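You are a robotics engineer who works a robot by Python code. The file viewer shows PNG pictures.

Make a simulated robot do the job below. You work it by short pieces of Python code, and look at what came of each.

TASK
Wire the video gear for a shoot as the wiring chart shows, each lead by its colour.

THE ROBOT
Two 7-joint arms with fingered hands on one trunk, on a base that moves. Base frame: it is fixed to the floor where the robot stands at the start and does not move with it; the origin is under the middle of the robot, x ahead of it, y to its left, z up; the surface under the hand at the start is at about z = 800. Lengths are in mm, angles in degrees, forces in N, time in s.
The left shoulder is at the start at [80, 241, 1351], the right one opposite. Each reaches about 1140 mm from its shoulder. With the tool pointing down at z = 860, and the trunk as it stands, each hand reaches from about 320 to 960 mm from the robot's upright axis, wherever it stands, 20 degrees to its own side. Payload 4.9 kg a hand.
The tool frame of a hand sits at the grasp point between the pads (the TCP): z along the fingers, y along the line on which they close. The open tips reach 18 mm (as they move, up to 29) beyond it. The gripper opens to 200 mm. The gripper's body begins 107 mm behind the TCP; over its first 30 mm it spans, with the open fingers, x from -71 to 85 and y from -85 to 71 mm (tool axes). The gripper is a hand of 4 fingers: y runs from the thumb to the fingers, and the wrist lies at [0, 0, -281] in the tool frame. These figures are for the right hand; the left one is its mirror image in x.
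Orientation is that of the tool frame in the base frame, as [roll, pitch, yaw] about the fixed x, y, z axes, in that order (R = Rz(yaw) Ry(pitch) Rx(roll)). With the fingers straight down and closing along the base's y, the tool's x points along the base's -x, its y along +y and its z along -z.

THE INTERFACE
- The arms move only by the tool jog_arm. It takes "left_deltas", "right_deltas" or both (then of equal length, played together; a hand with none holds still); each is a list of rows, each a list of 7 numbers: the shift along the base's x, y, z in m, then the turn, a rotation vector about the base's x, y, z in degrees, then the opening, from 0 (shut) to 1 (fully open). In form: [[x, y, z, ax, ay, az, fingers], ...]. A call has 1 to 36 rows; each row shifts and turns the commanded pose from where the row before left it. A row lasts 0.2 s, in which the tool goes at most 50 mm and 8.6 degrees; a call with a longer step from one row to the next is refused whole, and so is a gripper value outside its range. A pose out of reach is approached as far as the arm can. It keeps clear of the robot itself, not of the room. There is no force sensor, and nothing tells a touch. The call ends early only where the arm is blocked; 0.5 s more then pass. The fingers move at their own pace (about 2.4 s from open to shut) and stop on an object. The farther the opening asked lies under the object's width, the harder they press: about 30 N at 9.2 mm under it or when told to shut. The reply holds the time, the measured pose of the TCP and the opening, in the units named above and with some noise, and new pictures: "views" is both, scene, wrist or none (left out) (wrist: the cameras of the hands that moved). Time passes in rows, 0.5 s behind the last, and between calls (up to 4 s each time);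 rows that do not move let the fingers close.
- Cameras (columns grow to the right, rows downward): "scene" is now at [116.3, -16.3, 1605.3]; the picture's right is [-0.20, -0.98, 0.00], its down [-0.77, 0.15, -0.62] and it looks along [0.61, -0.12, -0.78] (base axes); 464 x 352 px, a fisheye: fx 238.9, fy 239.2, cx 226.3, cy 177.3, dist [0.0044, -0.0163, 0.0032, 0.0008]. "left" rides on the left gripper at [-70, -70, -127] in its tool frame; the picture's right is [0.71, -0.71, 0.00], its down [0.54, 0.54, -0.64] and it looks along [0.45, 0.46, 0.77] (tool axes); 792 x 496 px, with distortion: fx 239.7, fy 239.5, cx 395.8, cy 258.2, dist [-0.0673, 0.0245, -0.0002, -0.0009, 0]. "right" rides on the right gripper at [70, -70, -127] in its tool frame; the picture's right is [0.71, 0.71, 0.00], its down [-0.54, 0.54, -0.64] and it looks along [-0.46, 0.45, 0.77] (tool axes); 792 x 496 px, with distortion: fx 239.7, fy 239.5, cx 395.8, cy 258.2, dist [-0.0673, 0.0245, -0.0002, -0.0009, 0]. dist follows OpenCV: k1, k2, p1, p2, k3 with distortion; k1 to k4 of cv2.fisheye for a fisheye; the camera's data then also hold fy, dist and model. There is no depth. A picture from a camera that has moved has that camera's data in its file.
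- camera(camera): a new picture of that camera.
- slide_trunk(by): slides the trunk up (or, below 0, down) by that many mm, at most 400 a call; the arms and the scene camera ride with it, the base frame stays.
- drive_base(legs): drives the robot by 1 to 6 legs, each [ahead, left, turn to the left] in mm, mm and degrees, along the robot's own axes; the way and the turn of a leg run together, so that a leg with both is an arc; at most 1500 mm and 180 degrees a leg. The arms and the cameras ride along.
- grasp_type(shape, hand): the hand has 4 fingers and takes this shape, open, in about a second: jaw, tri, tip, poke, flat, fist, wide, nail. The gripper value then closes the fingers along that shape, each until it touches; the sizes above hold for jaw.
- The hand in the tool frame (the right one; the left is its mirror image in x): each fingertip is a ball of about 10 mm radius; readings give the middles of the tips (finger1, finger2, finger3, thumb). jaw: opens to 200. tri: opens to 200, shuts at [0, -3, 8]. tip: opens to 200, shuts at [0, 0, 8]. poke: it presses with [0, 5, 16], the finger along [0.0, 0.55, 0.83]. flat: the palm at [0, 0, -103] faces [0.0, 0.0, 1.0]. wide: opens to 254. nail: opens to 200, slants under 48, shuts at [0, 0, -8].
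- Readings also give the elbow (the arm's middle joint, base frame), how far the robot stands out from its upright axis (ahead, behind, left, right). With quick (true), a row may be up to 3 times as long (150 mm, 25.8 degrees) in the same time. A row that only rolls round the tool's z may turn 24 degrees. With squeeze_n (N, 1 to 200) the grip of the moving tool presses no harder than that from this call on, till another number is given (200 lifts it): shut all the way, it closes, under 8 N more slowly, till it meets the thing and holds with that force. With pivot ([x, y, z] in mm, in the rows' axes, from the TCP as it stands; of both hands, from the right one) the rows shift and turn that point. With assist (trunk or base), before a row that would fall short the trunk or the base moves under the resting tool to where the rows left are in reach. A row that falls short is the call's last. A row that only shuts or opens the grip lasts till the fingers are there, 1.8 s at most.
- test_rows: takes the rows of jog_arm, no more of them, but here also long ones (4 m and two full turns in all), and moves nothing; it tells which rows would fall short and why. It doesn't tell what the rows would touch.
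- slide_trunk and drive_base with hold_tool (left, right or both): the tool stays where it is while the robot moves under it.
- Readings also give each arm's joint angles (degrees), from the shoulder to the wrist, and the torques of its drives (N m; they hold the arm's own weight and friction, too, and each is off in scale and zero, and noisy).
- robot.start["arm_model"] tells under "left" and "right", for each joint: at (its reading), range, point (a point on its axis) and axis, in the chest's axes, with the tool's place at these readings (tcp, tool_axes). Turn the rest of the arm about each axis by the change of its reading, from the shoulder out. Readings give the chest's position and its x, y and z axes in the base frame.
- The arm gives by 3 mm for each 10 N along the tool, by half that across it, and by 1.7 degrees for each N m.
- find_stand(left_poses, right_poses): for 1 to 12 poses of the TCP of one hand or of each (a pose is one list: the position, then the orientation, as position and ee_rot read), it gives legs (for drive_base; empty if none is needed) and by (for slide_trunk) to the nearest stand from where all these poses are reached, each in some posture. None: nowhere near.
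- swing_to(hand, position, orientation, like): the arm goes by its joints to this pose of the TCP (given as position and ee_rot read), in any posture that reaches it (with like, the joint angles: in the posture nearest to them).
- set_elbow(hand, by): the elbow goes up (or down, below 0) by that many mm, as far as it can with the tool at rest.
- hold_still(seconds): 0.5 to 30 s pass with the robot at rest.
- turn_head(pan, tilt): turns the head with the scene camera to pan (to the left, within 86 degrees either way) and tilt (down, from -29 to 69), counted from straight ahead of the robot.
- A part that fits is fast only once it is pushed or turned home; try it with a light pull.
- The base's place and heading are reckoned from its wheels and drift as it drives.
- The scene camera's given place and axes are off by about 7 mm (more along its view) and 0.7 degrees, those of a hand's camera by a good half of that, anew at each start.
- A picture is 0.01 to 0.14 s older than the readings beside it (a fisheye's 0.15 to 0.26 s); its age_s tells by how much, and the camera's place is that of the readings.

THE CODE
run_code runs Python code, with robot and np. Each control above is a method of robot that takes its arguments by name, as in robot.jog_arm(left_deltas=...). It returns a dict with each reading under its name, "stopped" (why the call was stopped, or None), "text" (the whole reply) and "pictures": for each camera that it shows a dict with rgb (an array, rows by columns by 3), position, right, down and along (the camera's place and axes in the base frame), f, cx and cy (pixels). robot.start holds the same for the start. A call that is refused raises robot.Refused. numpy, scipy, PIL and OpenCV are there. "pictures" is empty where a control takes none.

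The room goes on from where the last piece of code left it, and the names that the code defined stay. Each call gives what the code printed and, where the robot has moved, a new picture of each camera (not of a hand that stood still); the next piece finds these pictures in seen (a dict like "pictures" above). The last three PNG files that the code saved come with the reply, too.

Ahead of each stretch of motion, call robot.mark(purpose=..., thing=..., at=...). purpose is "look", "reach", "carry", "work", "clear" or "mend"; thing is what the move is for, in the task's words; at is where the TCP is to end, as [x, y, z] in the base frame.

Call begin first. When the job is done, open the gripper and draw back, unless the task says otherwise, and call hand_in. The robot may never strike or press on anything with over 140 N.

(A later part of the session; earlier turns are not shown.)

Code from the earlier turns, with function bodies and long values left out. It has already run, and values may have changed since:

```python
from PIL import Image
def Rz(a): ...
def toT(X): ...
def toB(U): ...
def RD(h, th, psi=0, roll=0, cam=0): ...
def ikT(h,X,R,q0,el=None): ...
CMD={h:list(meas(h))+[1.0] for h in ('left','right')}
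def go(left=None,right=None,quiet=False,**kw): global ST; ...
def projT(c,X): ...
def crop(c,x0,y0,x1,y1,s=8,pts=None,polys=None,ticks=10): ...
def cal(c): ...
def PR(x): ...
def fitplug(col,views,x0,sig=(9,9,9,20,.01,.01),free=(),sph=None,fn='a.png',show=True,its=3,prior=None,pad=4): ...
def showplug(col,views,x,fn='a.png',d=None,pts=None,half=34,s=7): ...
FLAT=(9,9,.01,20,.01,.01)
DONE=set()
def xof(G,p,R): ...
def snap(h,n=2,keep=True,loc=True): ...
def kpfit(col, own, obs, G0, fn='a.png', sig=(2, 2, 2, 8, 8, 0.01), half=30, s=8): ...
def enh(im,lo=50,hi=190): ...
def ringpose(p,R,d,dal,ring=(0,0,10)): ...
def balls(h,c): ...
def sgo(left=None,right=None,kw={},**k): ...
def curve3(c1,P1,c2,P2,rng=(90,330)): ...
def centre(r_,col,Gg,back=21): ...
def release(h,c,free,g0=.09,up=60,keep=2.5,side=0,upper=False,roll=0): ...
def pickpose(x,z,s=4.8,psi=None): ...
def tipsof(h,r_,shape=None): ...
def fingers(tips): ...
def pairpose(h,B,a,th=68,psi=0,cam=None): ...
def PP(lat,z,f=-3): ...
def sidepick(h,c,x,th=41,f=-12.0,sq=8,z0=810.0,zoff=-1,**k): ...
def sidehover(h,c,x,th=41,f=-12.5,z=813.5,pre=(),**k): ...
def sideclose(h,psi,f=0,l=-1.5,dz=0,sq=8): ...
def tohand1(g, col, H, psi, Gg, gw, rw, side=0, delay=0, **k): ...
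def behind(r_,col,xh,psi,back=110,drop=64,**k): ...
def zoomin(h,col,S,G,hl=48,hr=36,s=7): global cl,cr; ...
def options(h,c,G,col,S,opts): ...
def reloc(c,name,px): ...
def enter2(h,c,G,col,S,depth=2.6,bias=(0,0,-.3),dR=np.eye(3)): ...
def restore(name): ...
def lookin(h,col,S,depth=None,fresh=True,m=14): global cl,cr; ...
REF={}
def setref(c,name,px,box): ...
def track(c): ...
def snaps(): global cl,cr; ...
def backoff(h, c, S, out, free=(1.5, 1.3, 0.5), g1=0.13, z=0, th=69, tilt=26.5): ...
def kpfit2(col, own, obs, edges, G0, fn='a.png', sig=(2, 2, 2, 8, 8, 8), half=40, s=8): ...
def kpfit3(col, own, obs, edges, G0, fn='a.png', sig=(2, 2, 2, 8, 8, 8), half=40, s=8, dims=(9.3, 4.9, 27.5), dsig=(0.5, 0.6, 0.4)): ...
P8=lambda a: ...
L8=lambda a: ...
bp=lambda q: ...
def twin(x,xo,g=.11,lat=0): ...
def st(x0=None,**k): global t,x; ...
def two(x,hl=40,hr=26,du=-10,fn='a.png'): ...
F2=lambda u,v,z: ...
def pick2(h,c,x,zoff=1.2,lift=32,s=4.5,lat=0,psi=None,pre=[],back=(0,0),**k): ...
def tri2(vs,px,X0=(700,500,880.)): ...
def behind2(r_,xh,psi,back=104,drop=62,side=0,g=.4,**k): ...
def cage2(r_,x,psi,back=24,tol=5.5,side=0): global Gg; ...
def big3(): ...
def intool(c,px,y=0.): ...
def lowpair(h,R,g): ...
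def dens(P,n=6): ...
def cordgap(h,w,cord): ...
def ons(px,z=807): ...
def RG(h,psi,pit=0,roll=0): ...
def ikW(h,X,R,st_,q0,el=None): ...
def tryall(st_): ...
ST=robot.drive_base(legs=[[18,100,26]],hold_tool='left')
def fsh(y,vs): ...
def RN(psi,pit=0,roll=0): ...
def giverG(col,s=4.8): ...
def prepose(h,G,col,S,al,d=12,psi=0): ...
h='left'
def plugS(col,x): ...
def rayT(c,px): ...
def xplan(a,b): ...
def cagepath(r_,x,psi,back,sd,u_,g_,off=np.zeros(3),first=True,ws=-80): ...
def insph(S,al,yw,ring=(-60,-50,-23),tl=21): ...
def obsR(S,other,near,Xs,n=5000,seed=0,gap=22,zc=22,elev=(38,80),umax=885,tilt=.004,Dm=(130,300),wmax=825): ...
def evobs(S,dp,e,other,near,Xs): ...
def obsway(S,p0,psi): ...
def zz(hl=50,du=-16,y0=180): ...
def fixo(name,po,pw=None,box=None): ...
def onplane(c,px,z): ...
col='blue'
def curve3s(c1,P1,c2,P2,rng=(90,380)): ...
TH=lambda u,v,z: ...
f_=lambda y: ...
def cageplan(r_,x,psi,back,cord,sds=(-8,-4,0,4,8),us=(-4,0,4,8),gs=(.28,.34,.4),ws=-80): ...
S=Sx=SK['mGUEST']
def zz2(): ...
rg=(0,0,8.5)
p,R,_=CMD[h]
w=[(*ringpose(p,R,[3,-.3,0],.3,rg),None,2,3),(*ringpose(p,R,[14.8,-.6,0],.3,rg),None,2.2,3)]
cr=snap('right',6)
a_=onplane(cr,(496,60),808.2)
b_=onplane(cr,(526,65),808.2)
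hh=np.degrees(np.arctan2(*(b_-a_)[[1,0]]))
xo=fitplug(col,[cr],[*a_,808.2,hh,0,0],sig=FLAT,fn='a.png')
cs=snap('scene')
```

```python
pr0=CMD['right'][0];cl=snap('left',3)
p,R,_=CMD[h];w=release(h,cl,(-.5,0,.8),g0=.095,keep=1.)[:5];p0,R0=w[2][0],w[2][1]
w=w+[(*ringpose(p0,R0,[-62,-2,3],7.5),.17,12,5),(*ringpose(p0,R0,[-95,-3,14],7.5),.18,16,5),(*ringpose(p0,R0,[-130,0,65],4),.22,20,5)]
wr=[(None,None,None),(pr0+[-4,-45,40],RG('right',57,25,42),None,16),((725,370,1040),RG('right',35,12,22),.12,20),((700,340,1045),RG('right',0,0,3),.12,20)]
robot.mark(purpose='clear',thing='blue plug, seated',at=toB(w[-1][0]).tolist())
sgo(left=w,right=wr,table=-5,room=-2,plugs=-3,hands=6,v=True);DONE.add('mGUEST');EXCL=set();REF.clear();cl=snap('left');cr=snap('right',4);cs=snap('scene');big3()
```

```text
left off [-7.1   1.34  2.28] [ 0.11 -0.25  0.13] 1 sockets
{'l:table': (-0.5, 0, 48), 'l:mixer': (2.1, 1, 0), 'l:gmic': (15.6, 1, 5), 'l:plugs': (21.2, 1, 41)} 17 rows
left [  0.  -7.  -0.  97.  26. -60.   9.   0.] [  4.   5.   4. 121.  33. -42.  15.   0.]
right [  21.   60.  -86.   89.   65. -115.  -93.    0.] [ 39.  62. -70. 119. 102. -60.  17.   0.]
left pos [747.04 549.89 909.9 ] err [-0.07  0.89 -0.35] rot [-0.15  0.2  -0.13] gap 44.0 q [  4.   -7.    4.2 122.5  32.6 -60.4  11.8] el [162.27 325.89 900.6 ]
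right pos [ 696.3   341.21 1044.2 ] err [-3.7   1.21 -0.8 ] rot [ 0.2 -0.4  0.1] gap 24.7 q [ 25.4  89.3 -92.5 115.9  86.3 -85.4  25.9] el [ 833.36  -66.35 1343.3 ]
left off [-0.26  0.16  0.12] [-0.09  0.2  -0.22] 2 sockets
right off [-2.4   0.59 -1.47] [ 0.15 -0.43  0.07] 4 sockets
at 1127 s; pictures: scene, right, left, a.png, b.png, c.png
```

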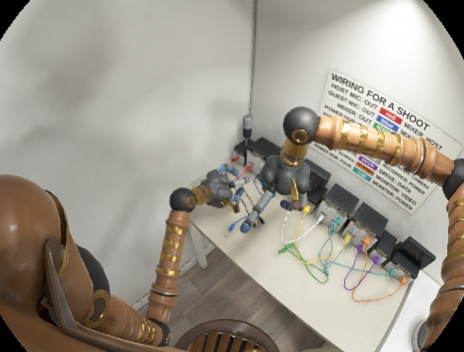

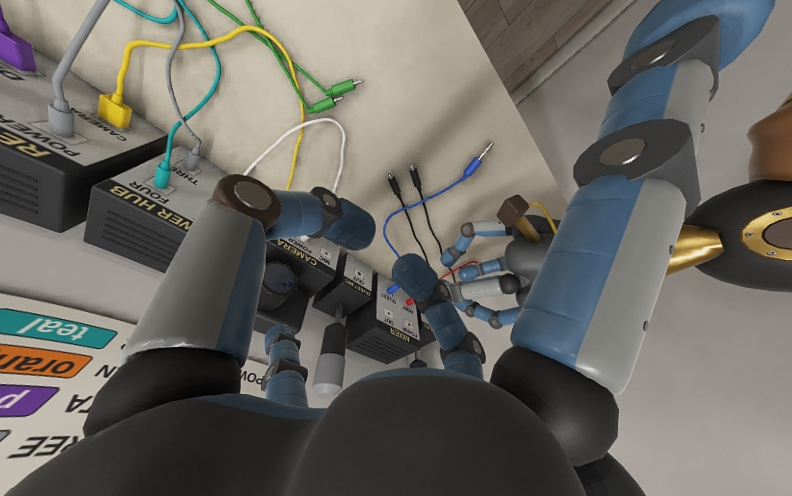

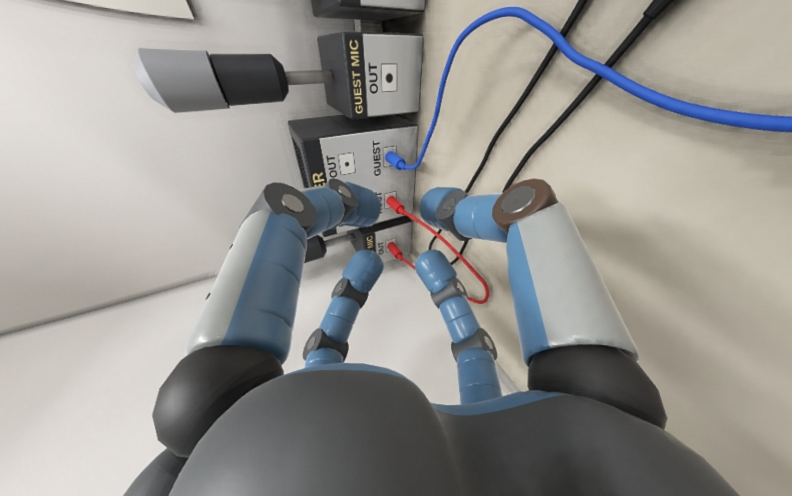

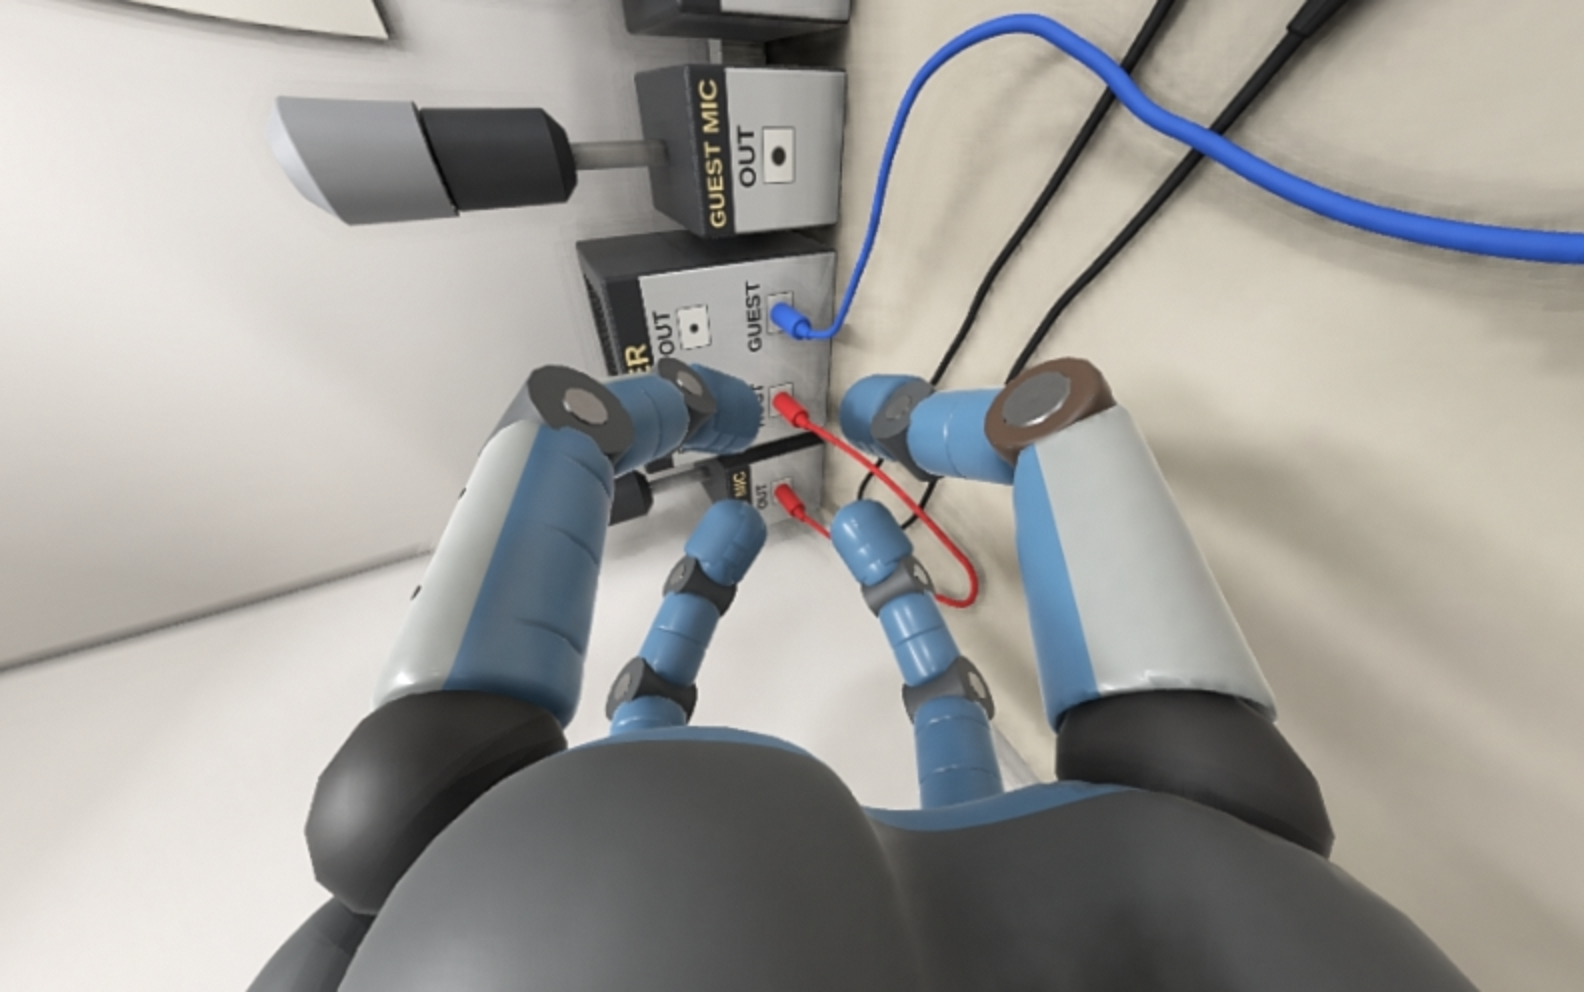

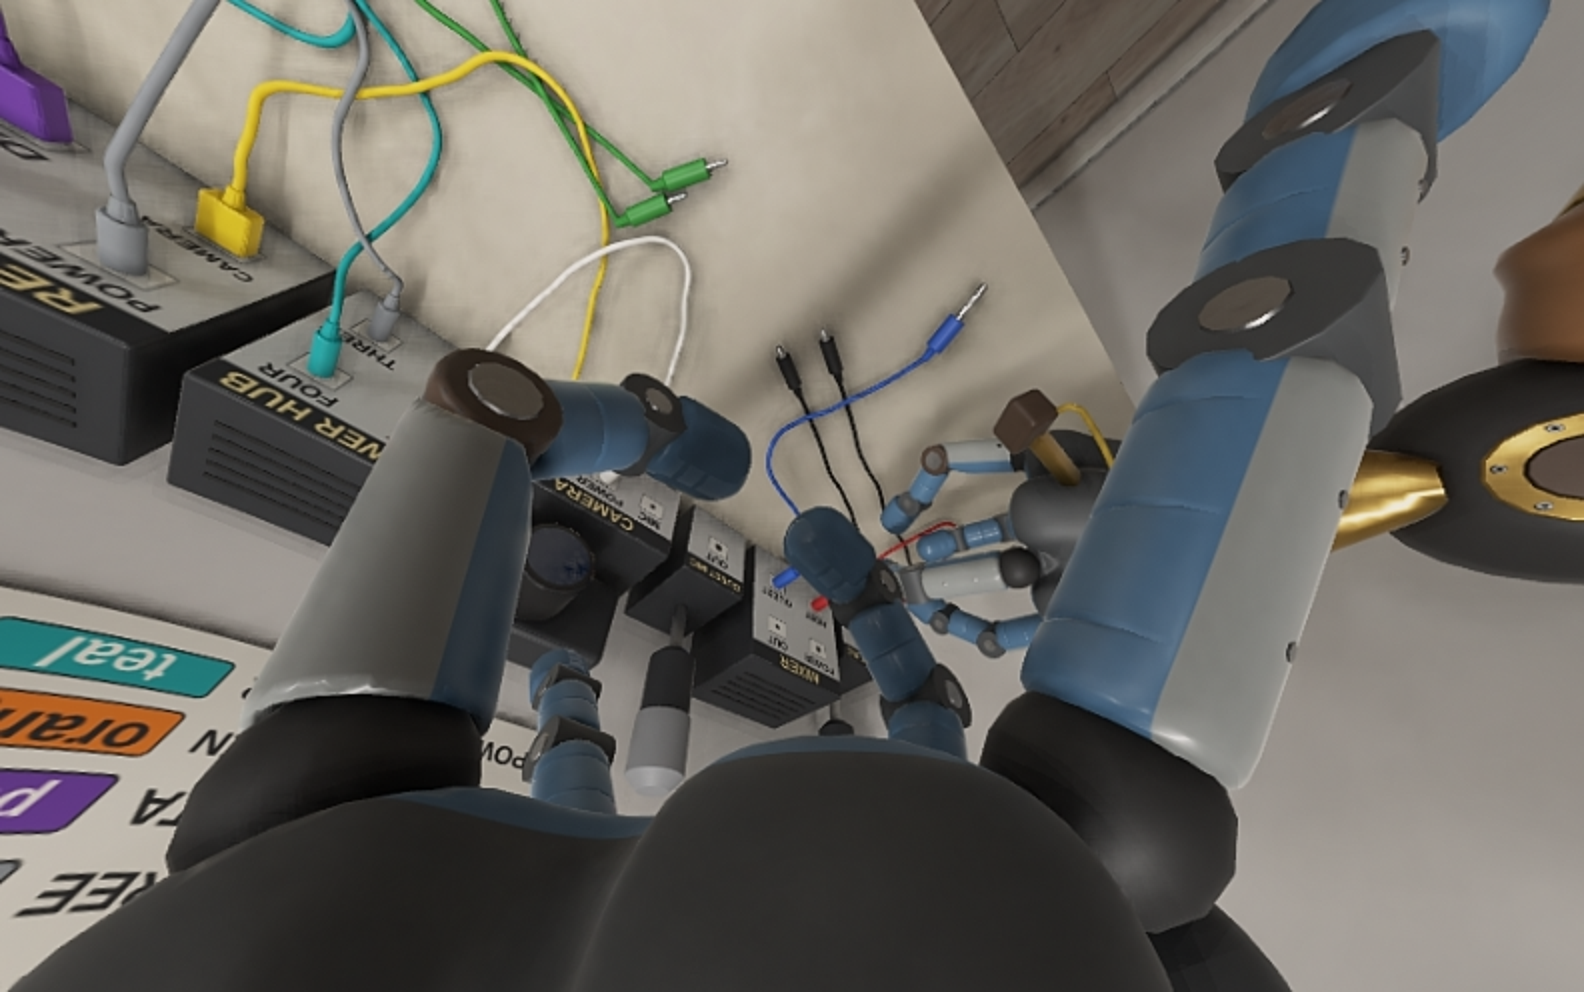

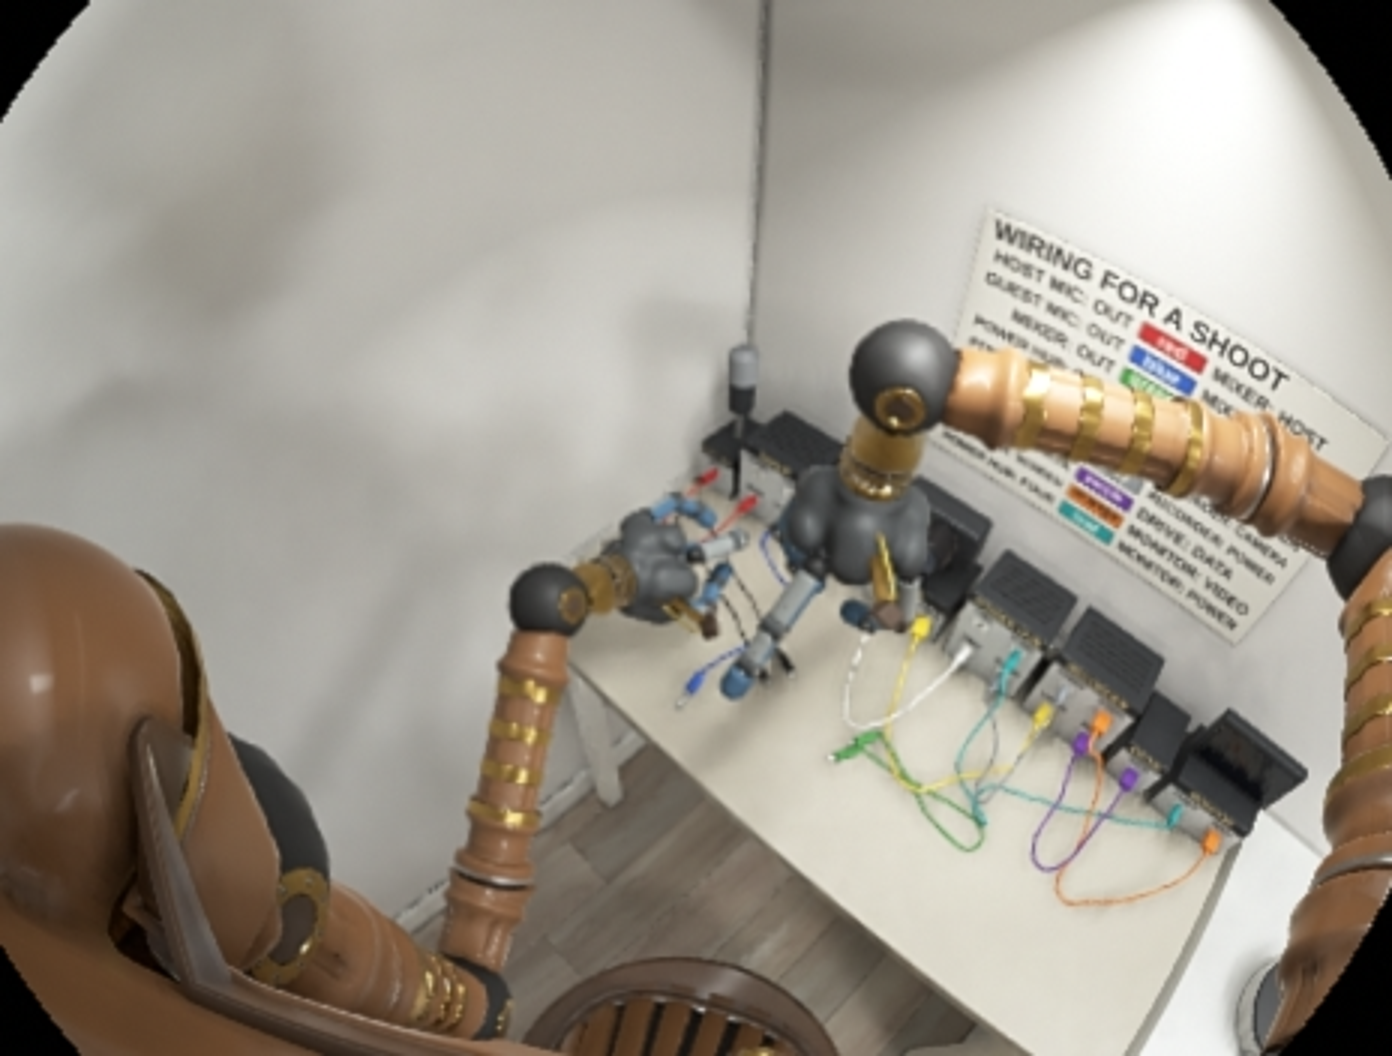

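```python
xo=fitplug(col,[cr],xo,sig=FLAT,show=False);print(xo)
o_=np.array([2.8,-1,1.]);ps=max(xo[3]+6,-160);ph,Rk=pickpose(xo,838,6,ps)
wl=[((680,575,950),RD('left',70,4,0,90),.25,26,5),((590,615,978),RD('left',75,6,0,90),.3,30,5),((500,632,982),RD('left',77,6,0,90),.3,30,5)]
wr=[((685,360,1035),RN(-60),.12,30,8.3),((660,400,990),RN(-120),.12,30,8.3),((635,445,920),RN(ps+8),.12,26,8.3),(ph+o_+[0,0,35],Rk,.12,22,6),(ph+o_,Rk,.12,14)]
robot.mark(purpose='reach',thing='second blue plug',at=toB(ph).tolist())
sgo(left=wl,right=wr,v=True,hands=12);cr=snap('right',3);cl=snap('left')
xo=fitplug(col,[cr],xo,sig=FLAT,fn='a.png');print(xo,ST['right_fingertips'],ST['right_joint angles'],ST['left_joint angles'])
Image.fromarray(cr['rgb']).resize((1584,992),Image.BICUBIC).save('b.png')
```

```text
[ 632.19  463.21  808.2  -166.7    -0.     -0.  ]
{} 26 rows
left [  5. -20.   1. 124.  35. -81. -17.   0.] [ 53.  -8.   8. 134.  72. -58.  10.   0.]
right [   2.   48. -102.   92.   47. -107.   32.    0.] [ 25.  90. -70. 114.  88. -78. 172.   2.]
left pos [500.93 633.58 984.2 ] err [0.93 1.58 2.2 ] rot [0.07 0.27 0.  ] gap 59.9 q [ 15.6 -24.3  28.9 135.   75.3 -66.  -12.5] el [ 52.7  246.68 929.2 ]
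right pos [625.15 461.66 839.7 ] err [-2.2   1.26  0.7 ] rot [-0.26  0.44  0.  ] gap 24.7 q [   2.7   45.4  -71.4   92.4   44.6 -104.9  171. ] el [ 673.62   54.7  1044.1 ]
no sockets
right off [-3.36  0.72 -0.26] [-0.24  0.44  0.01] 0 sockets
left off [1.34 0.8  2.4 ] [ 0.07  0.18 -0.01] 1 sockets
[ 631.78  464.85  808.2  -166.43   -0.      0.  ] [[146.3, 0.1, -13.3], [-0.2, 20.5, -8.6], [-144.2, 0.6, -10.9], [0.1, -20.9, -7.1]] [2.7, 45.4, -71.4, 92.4, 44.6, -104.9, 171.0] [15.6, -24.3, 28.9, 135.0, 75.3, -66.0, -12.5]
at 1133 s; pictures: scene, right, left, a.png, b.png
```

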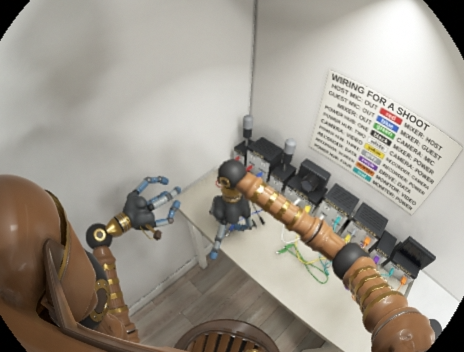

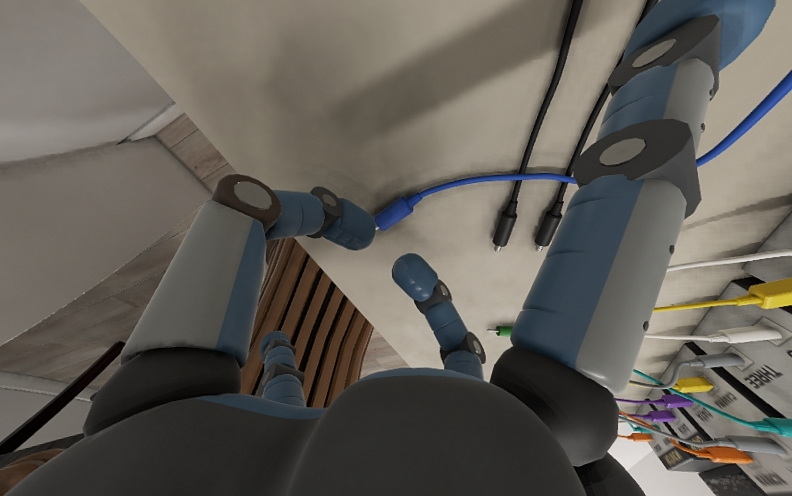

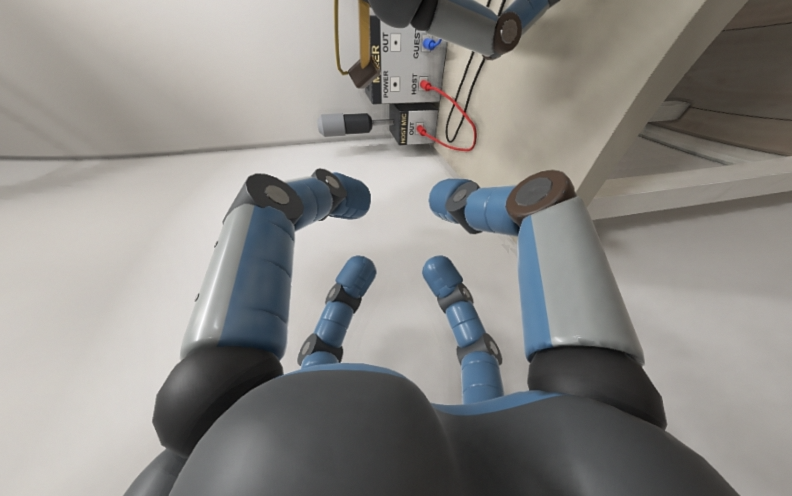

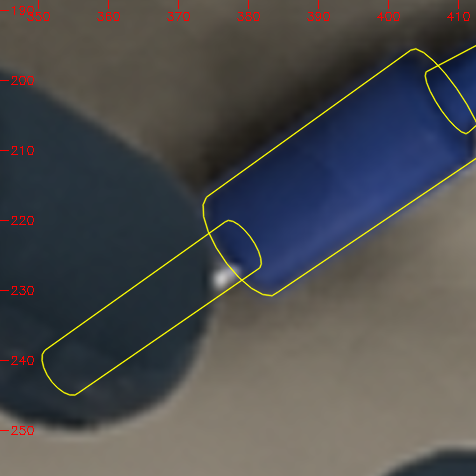

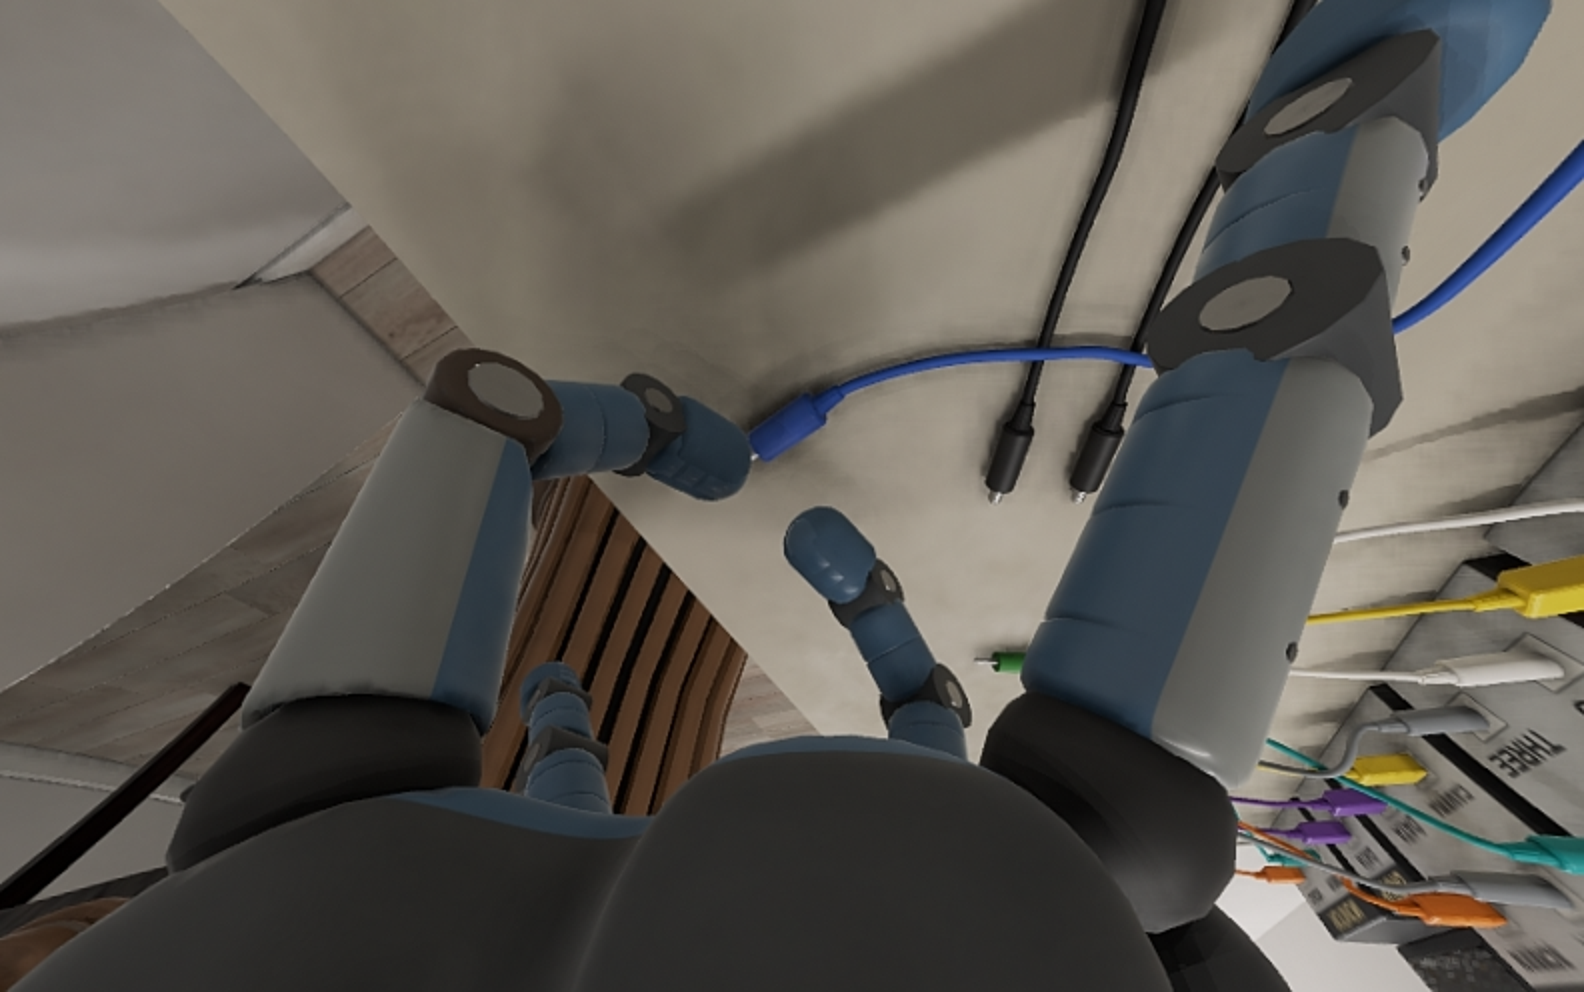

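```python
gp=pick2('right',cr,xo,zoff=1.,s=5.6,psi=-159.5,lift=40)
cr=snap('right');Gg=(np.array([7.,0,-5.]),giverG(col)[1]);showplug(col,[cr],xof(Gg,*cr['tcp']),fn='b.png',half=45,s=8)
```

```text
{'r:table': (-2.9, 4, 18)} 5 rows
gap 10.9 [[120.9, 0.3, 4.1], [0.2, 13.4, -8.5], [-125.2, 0.7, 2.2], [0.1, -14.0, -7.4]]
no sockets
right off [-1.53 -0.15 -0.06] [-0.16  0.59  0.04] 0 sockets
at 1137 s; pictures: scene, right, b.png
```

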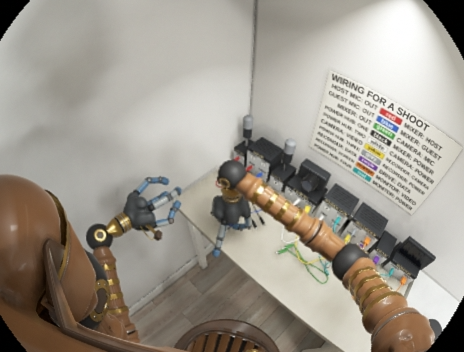

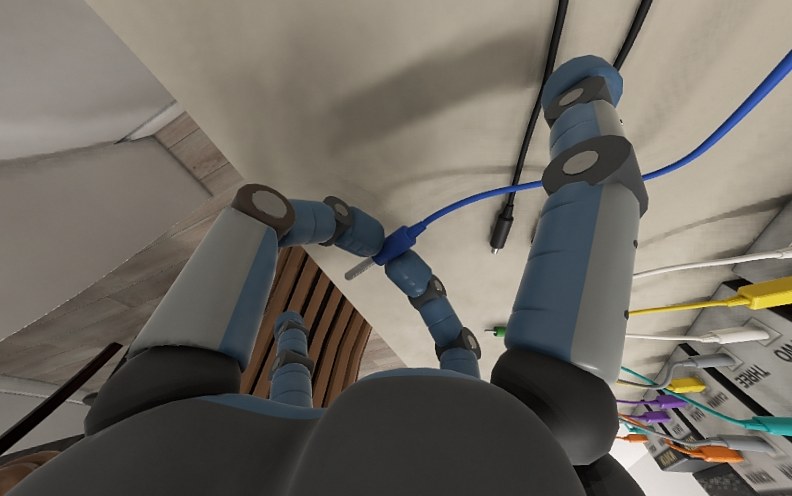

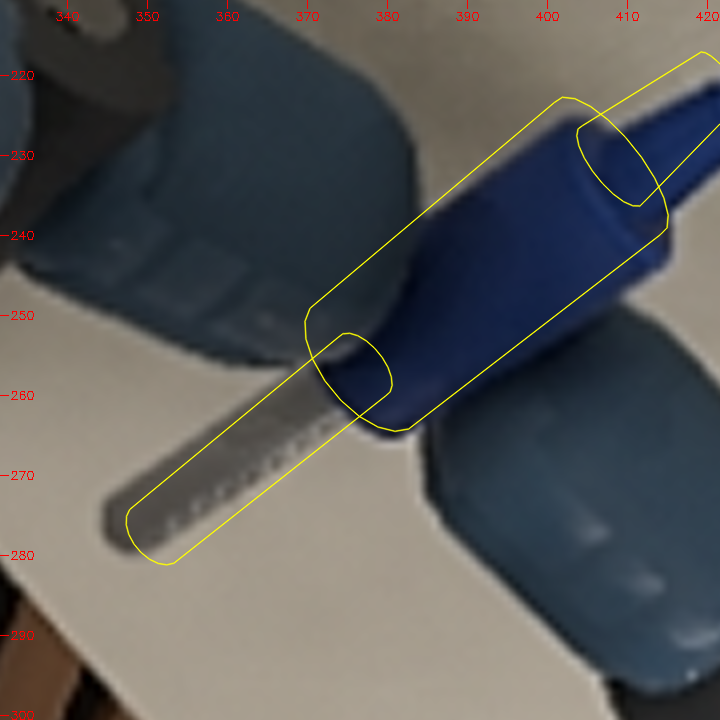

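```python
H=np.array([765,492,1003.]);psi=8;Gg=(np.array([6.5,0,-5.]),giverG(col)[1])
gw=[((642,458,895),RN(-152),0,16),((668,448,948),RN(-116),0,16,7),((702,455,988),RN(-60),0,16,7),((736,478,1020),RN(-15,-4),0,16,7)]
rw=[((555,560,950),RD('left',76,6,0,90),.4,26,5)]
xh=tohand1('right',col,H,psi,Gg,gw,rw,side=0,delay=20,hands=7);print(xh,ST['left_joint angles'],toT(ST['left_elbow']),ST['right_joint angles'],toT(ST['right_elbow']))
showplug(col,[cr,cl],xh,'a.png',half=40,s=8)
Image.fromarray(enh(crop(cal(cr),260,20,560,320,4),10,200)).save('b.png')
Image.fromarray(enh(crop(cal(cl),280,30,680,330,4),10,230)).save('c.png')
```

```text
{'r:mixer': (17.1, 29, 36)} 30 rows
left off [-0.7  -1.    0.61] [-0.03  0.13 -0.07] 4 sockets
right off [-0.25  1.23 -2.39] [ 0.13 -0.06  0.12] 3 sockets
9.1
[ 764.75  493.2  1000.6     8.16  -14.92    0.13] [10.9, -30.5, -4.5, 136.9, 38.1, -39.2, 5.0] [ 27.8  214.87 943.6 ] [3.9, 76.4, -79.7, 67.7, 88.1, -96.5, -9.5] [ 778.77   91.64 1250.8 ]
at 1143 s; pictures: scene, right, left, a.png, b.png, c.png
```

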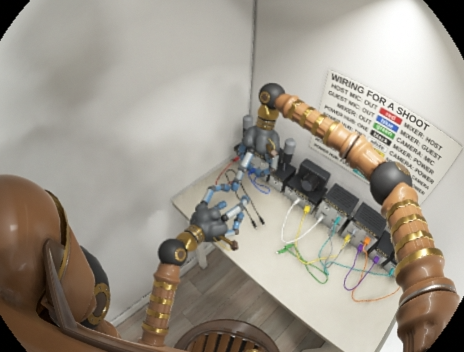

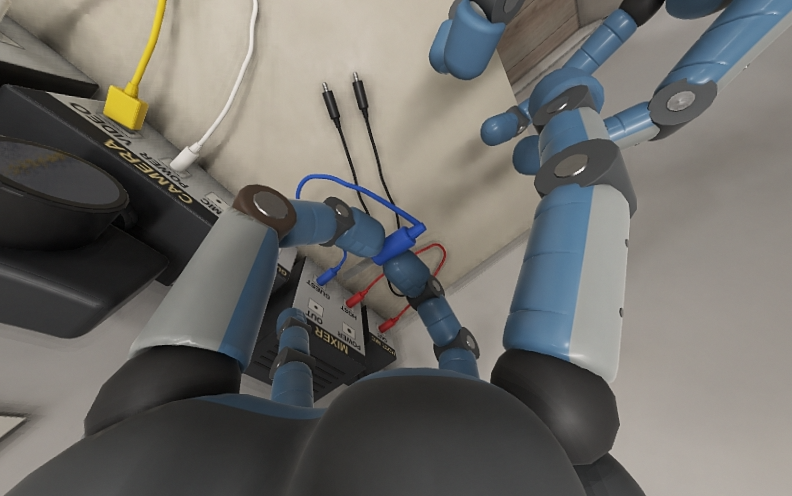

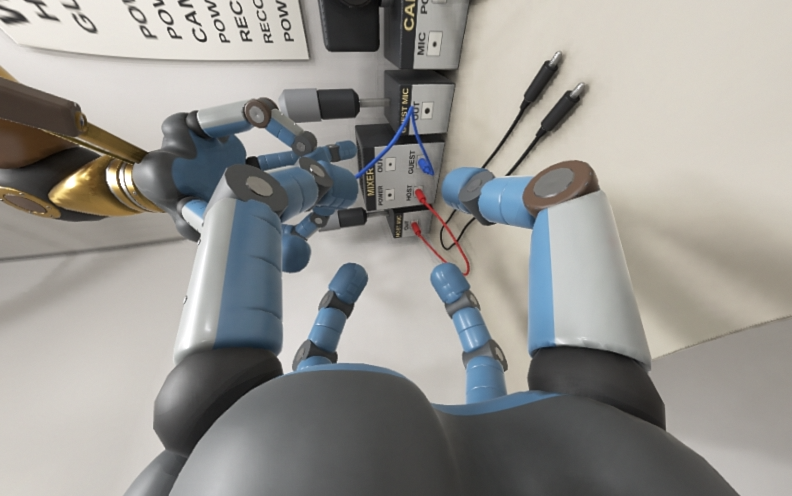

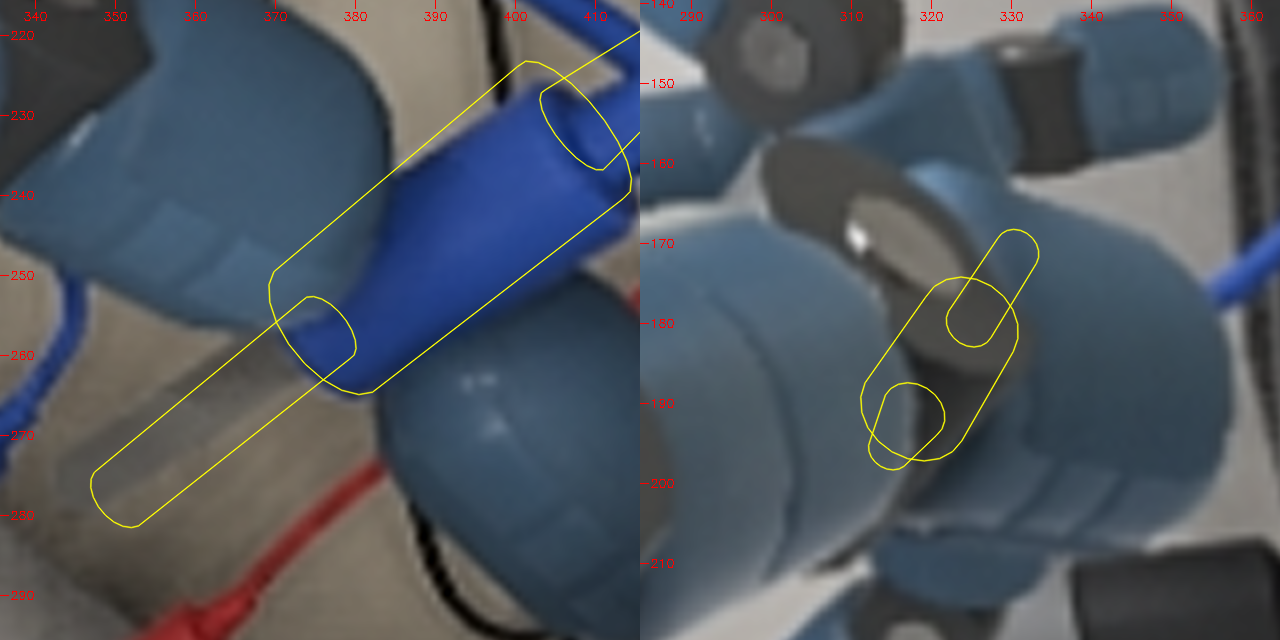

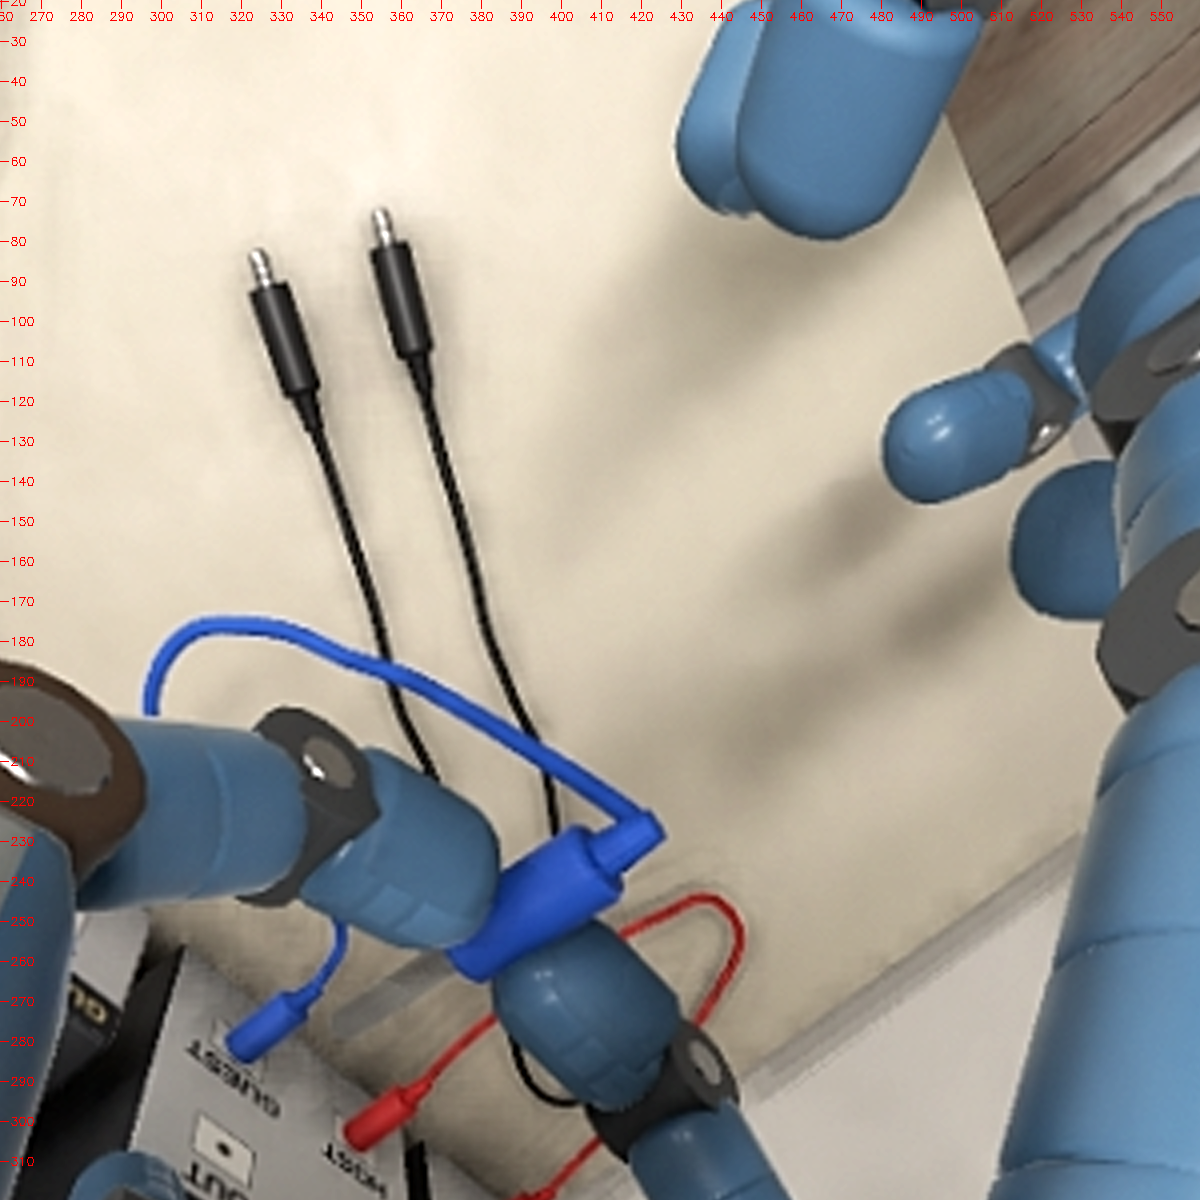

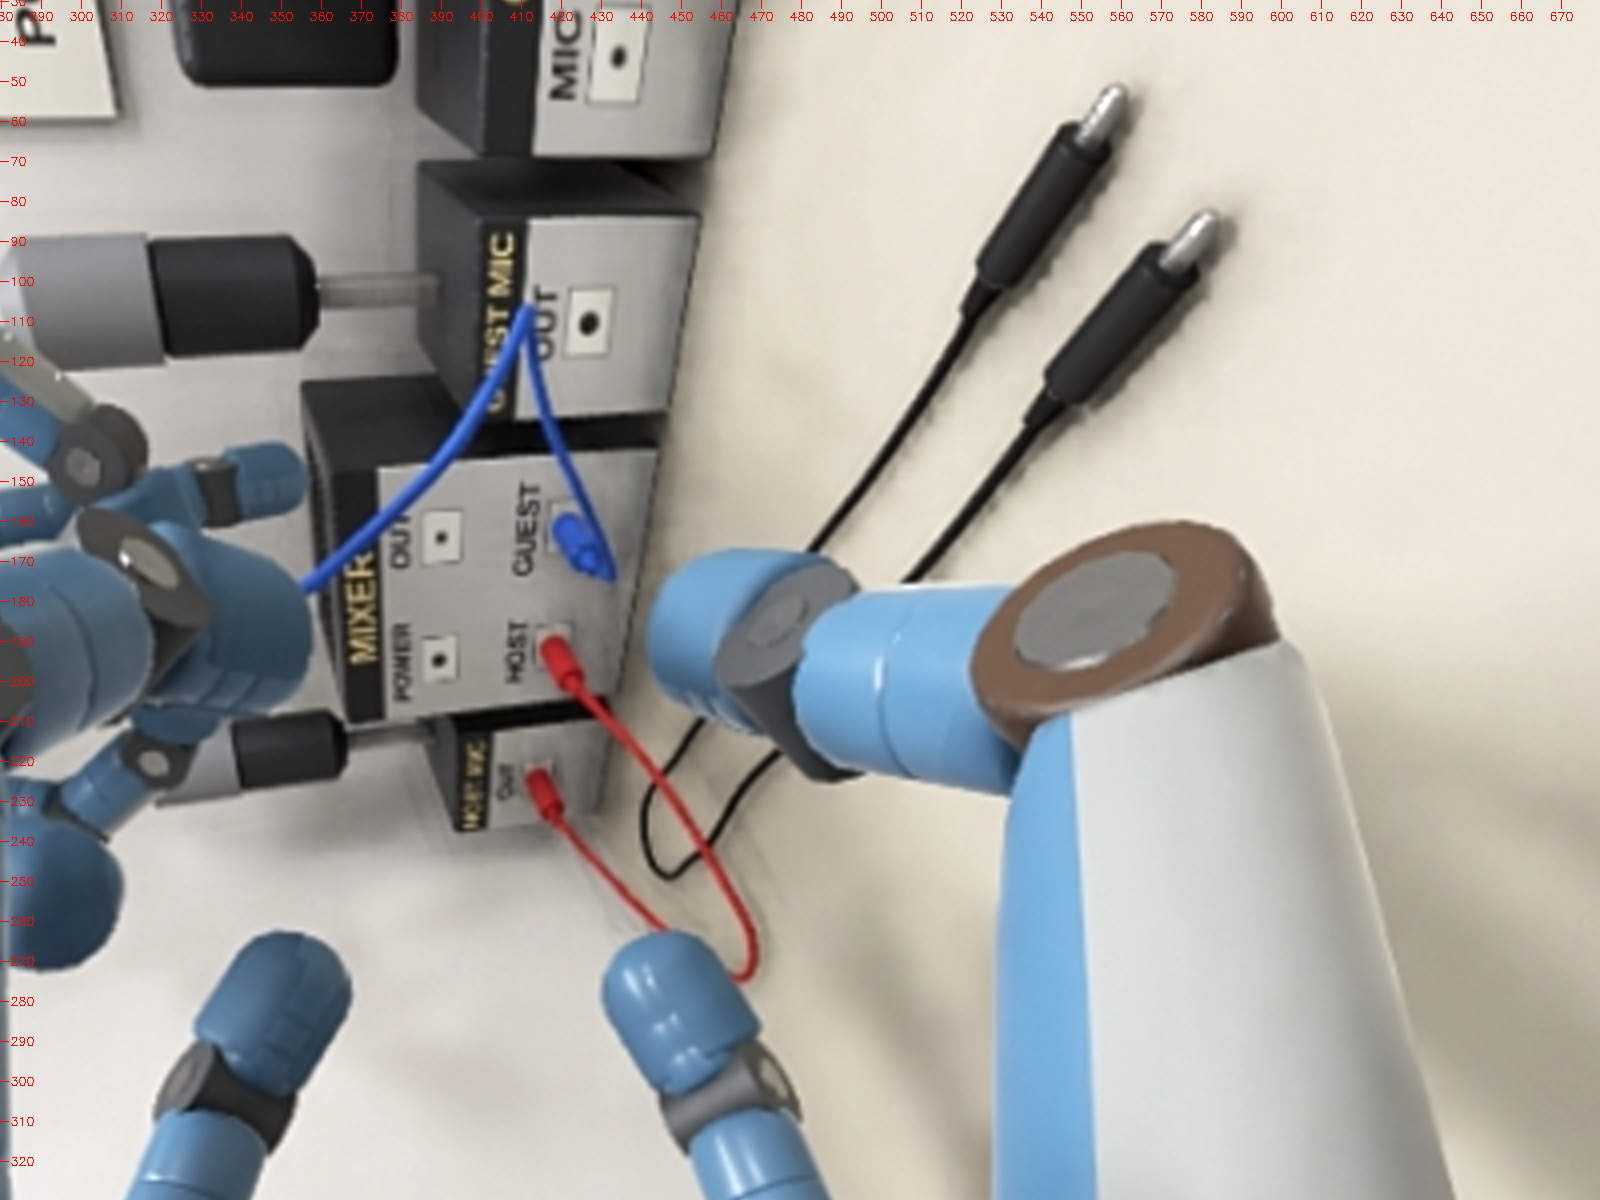

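```python
obs=[(cr,(-28,0,0),(408,234.7),.6),(cr,(-39,0,0),(422.3,226.3),.7),(cr,(0,0,0),(375,260),.8),(cr,(28,0,0),(345,276),1.)]
x,Gg=kpfit(col,cr,obs,Gg,sig=(3,1,1.5,8,8,.01),half=40,s=8,fn='b.png');print((balls('right',cr)[[1,3]]-x[:3])@PR(x));bt=x[:3]-PR(x)[:,0]*24;pb=projT(cal(cl),bt)[0];print(pb)
PRr=[(415,222),(405,215),(390,205),(370,193),(350,184.5),(330,177.5),(312,176),(301,182),(297.5,196)]
PLl=[tuple(pb),(336,188),(356,177),(370,165),(385,150),(397,135),(406,120),(411,107),(414,125),(420,145),(432,173)]
Y=curve3(cr,PRr,cl,PLl,rng=(120,300));print(np.c_[(Y[:,:3]-x[:3])@Rz(psi),Y[:,3]].round(1),Y[:,:3].round())
```

```text
res [-0.06  0.5   0.09 -0.25 -0.25 -0.88  0.2   0.47] plug [ 766.07  493.87 1001.49    2.81  -14.6     0.13] 
 in hand: centre [ 5.37  0.48 -6.22] axis [-99.59  -9.02  -0.47] pin end [-36.46  -3.31  -6.41] | pin at [806.66 495.86 990.9 ]
[[  5.22  14.34   3.41]
 [  6.56 -13.91   1.49]]
[314.7  197.44]
[[ -22.1    0.2   -0.6    0.2]
 [ -20.    -2.6  -13.2    0.3]
 [ -16.3   -9.   -30.8    0.2]
 [  -1.9   -4.5 -120.2    0.2]
 [  -2.6  -33.2  -70.9    0.2]
 [   9.6  -46.3 -102.9    0.1]
 [  18.3  -59.4  -98.6    0.2]
 [  30.7  -63.5 -104.4    0.5]
 [  44.9  -58.4 -107.9    0.2]] [[ 744.  491. 1001.]
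 [ 747.  489.  988.]
 [ 751.  483.  971.]
 [ 765.  489.  881.]
 [ 768.  461.  931.]
 [ 782.  449.  899.]
 [ 792.  438.  903.]
 [ 805.  435.  897.]
 [ 819.  442.  894.]]
at 1143 s; pictures: b.png
```

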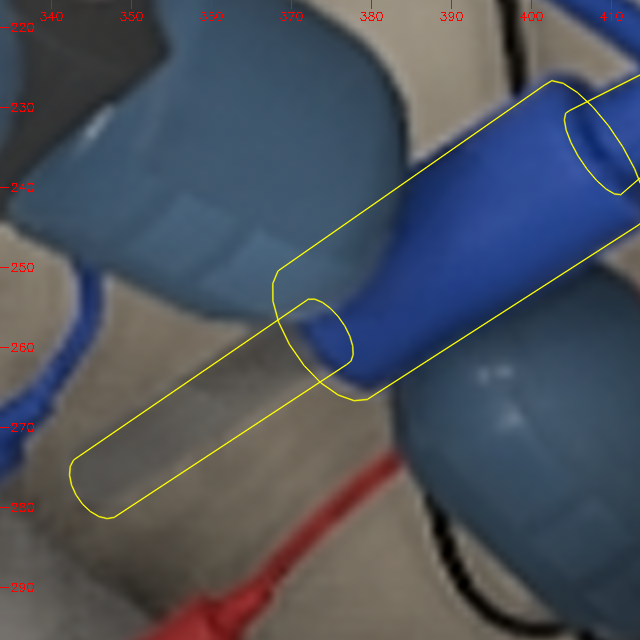

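```python
CORD=dens(np.r_[[bt],Y[[0,1,2,4,6,7,8],:3]]);psi=4
best=cageplan('left',x,psi,25,CORD,sds=(-12,-8,-4,0),us=(-4,0,4,8),gs=(.28,.34,.4),ws=0)
o_=-cl['off']*[.5,.5,.5]-Rz(psi)[:,0]*.5-[0,0,.3]+[0,-.8,0];w=cagepath('left',x,psi,25,*best,o_,ws=0)[1:];cg=cordgap('left',w,CORD);print(cg)
assert min(c_[0] for c_ in cg)>=2
robot.mark(purpose='reach',thing='blue plug, from the other hand',at=toB(w[-1][0]).tolist())
sgo(left=w,hands=-3,kw=dict(quiet=True));d=centre('left',col,Gg,25);print(d,ST['right_finger_gap'])
```

```text
[(3, 2, -12, -12, 0, 0.4), (3, 2, -12, -12, 0, 0.34), (3, 2, -12, -12, 0, 0.28), (3, 2, -16, -12, 4, 0.4), (3, 2, -16, -12, 4, 0.34), (3, 2, -16, -12, 4, 0.28), (3, 2, -20, -12, 8, 0.4), (3, 2, -20, -12, 8, 0.34)]
[(77, 77, 18), (75, 75, 18), (65, 65, 18), (56, 56, 18), (50, 50, 18), (39, 39, 18), (34, 34, 18), (29, 29, 36), (24, 24, 36), (15, 15, 36), (12, 12, 54), (7, 7, 54), (3, 3, 54), (2, 2, 54), (2, 2, 55)]
{'b:hands': (4.4, 14, 36, 22)} 15 rows
left off [-0.9  0.6  0.4] [ 0.05  0.25 -0.09] 1 sockets
right off [ 0.01  1.55 -2.63] [ 0.13 -0.16  0.05] 3 sockets
ring error [ 0.01 -0.01  1.29] [[-26.2, 0.7, 7.5], [0.3, 28.0, 7.2], [25.2, -0.5, 7.6], [0.1, -27.6, 7.5]]
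[ 1.29  0.09 -0.02] 9.1
at 1147 s; pictures: scene, left, a.png
```

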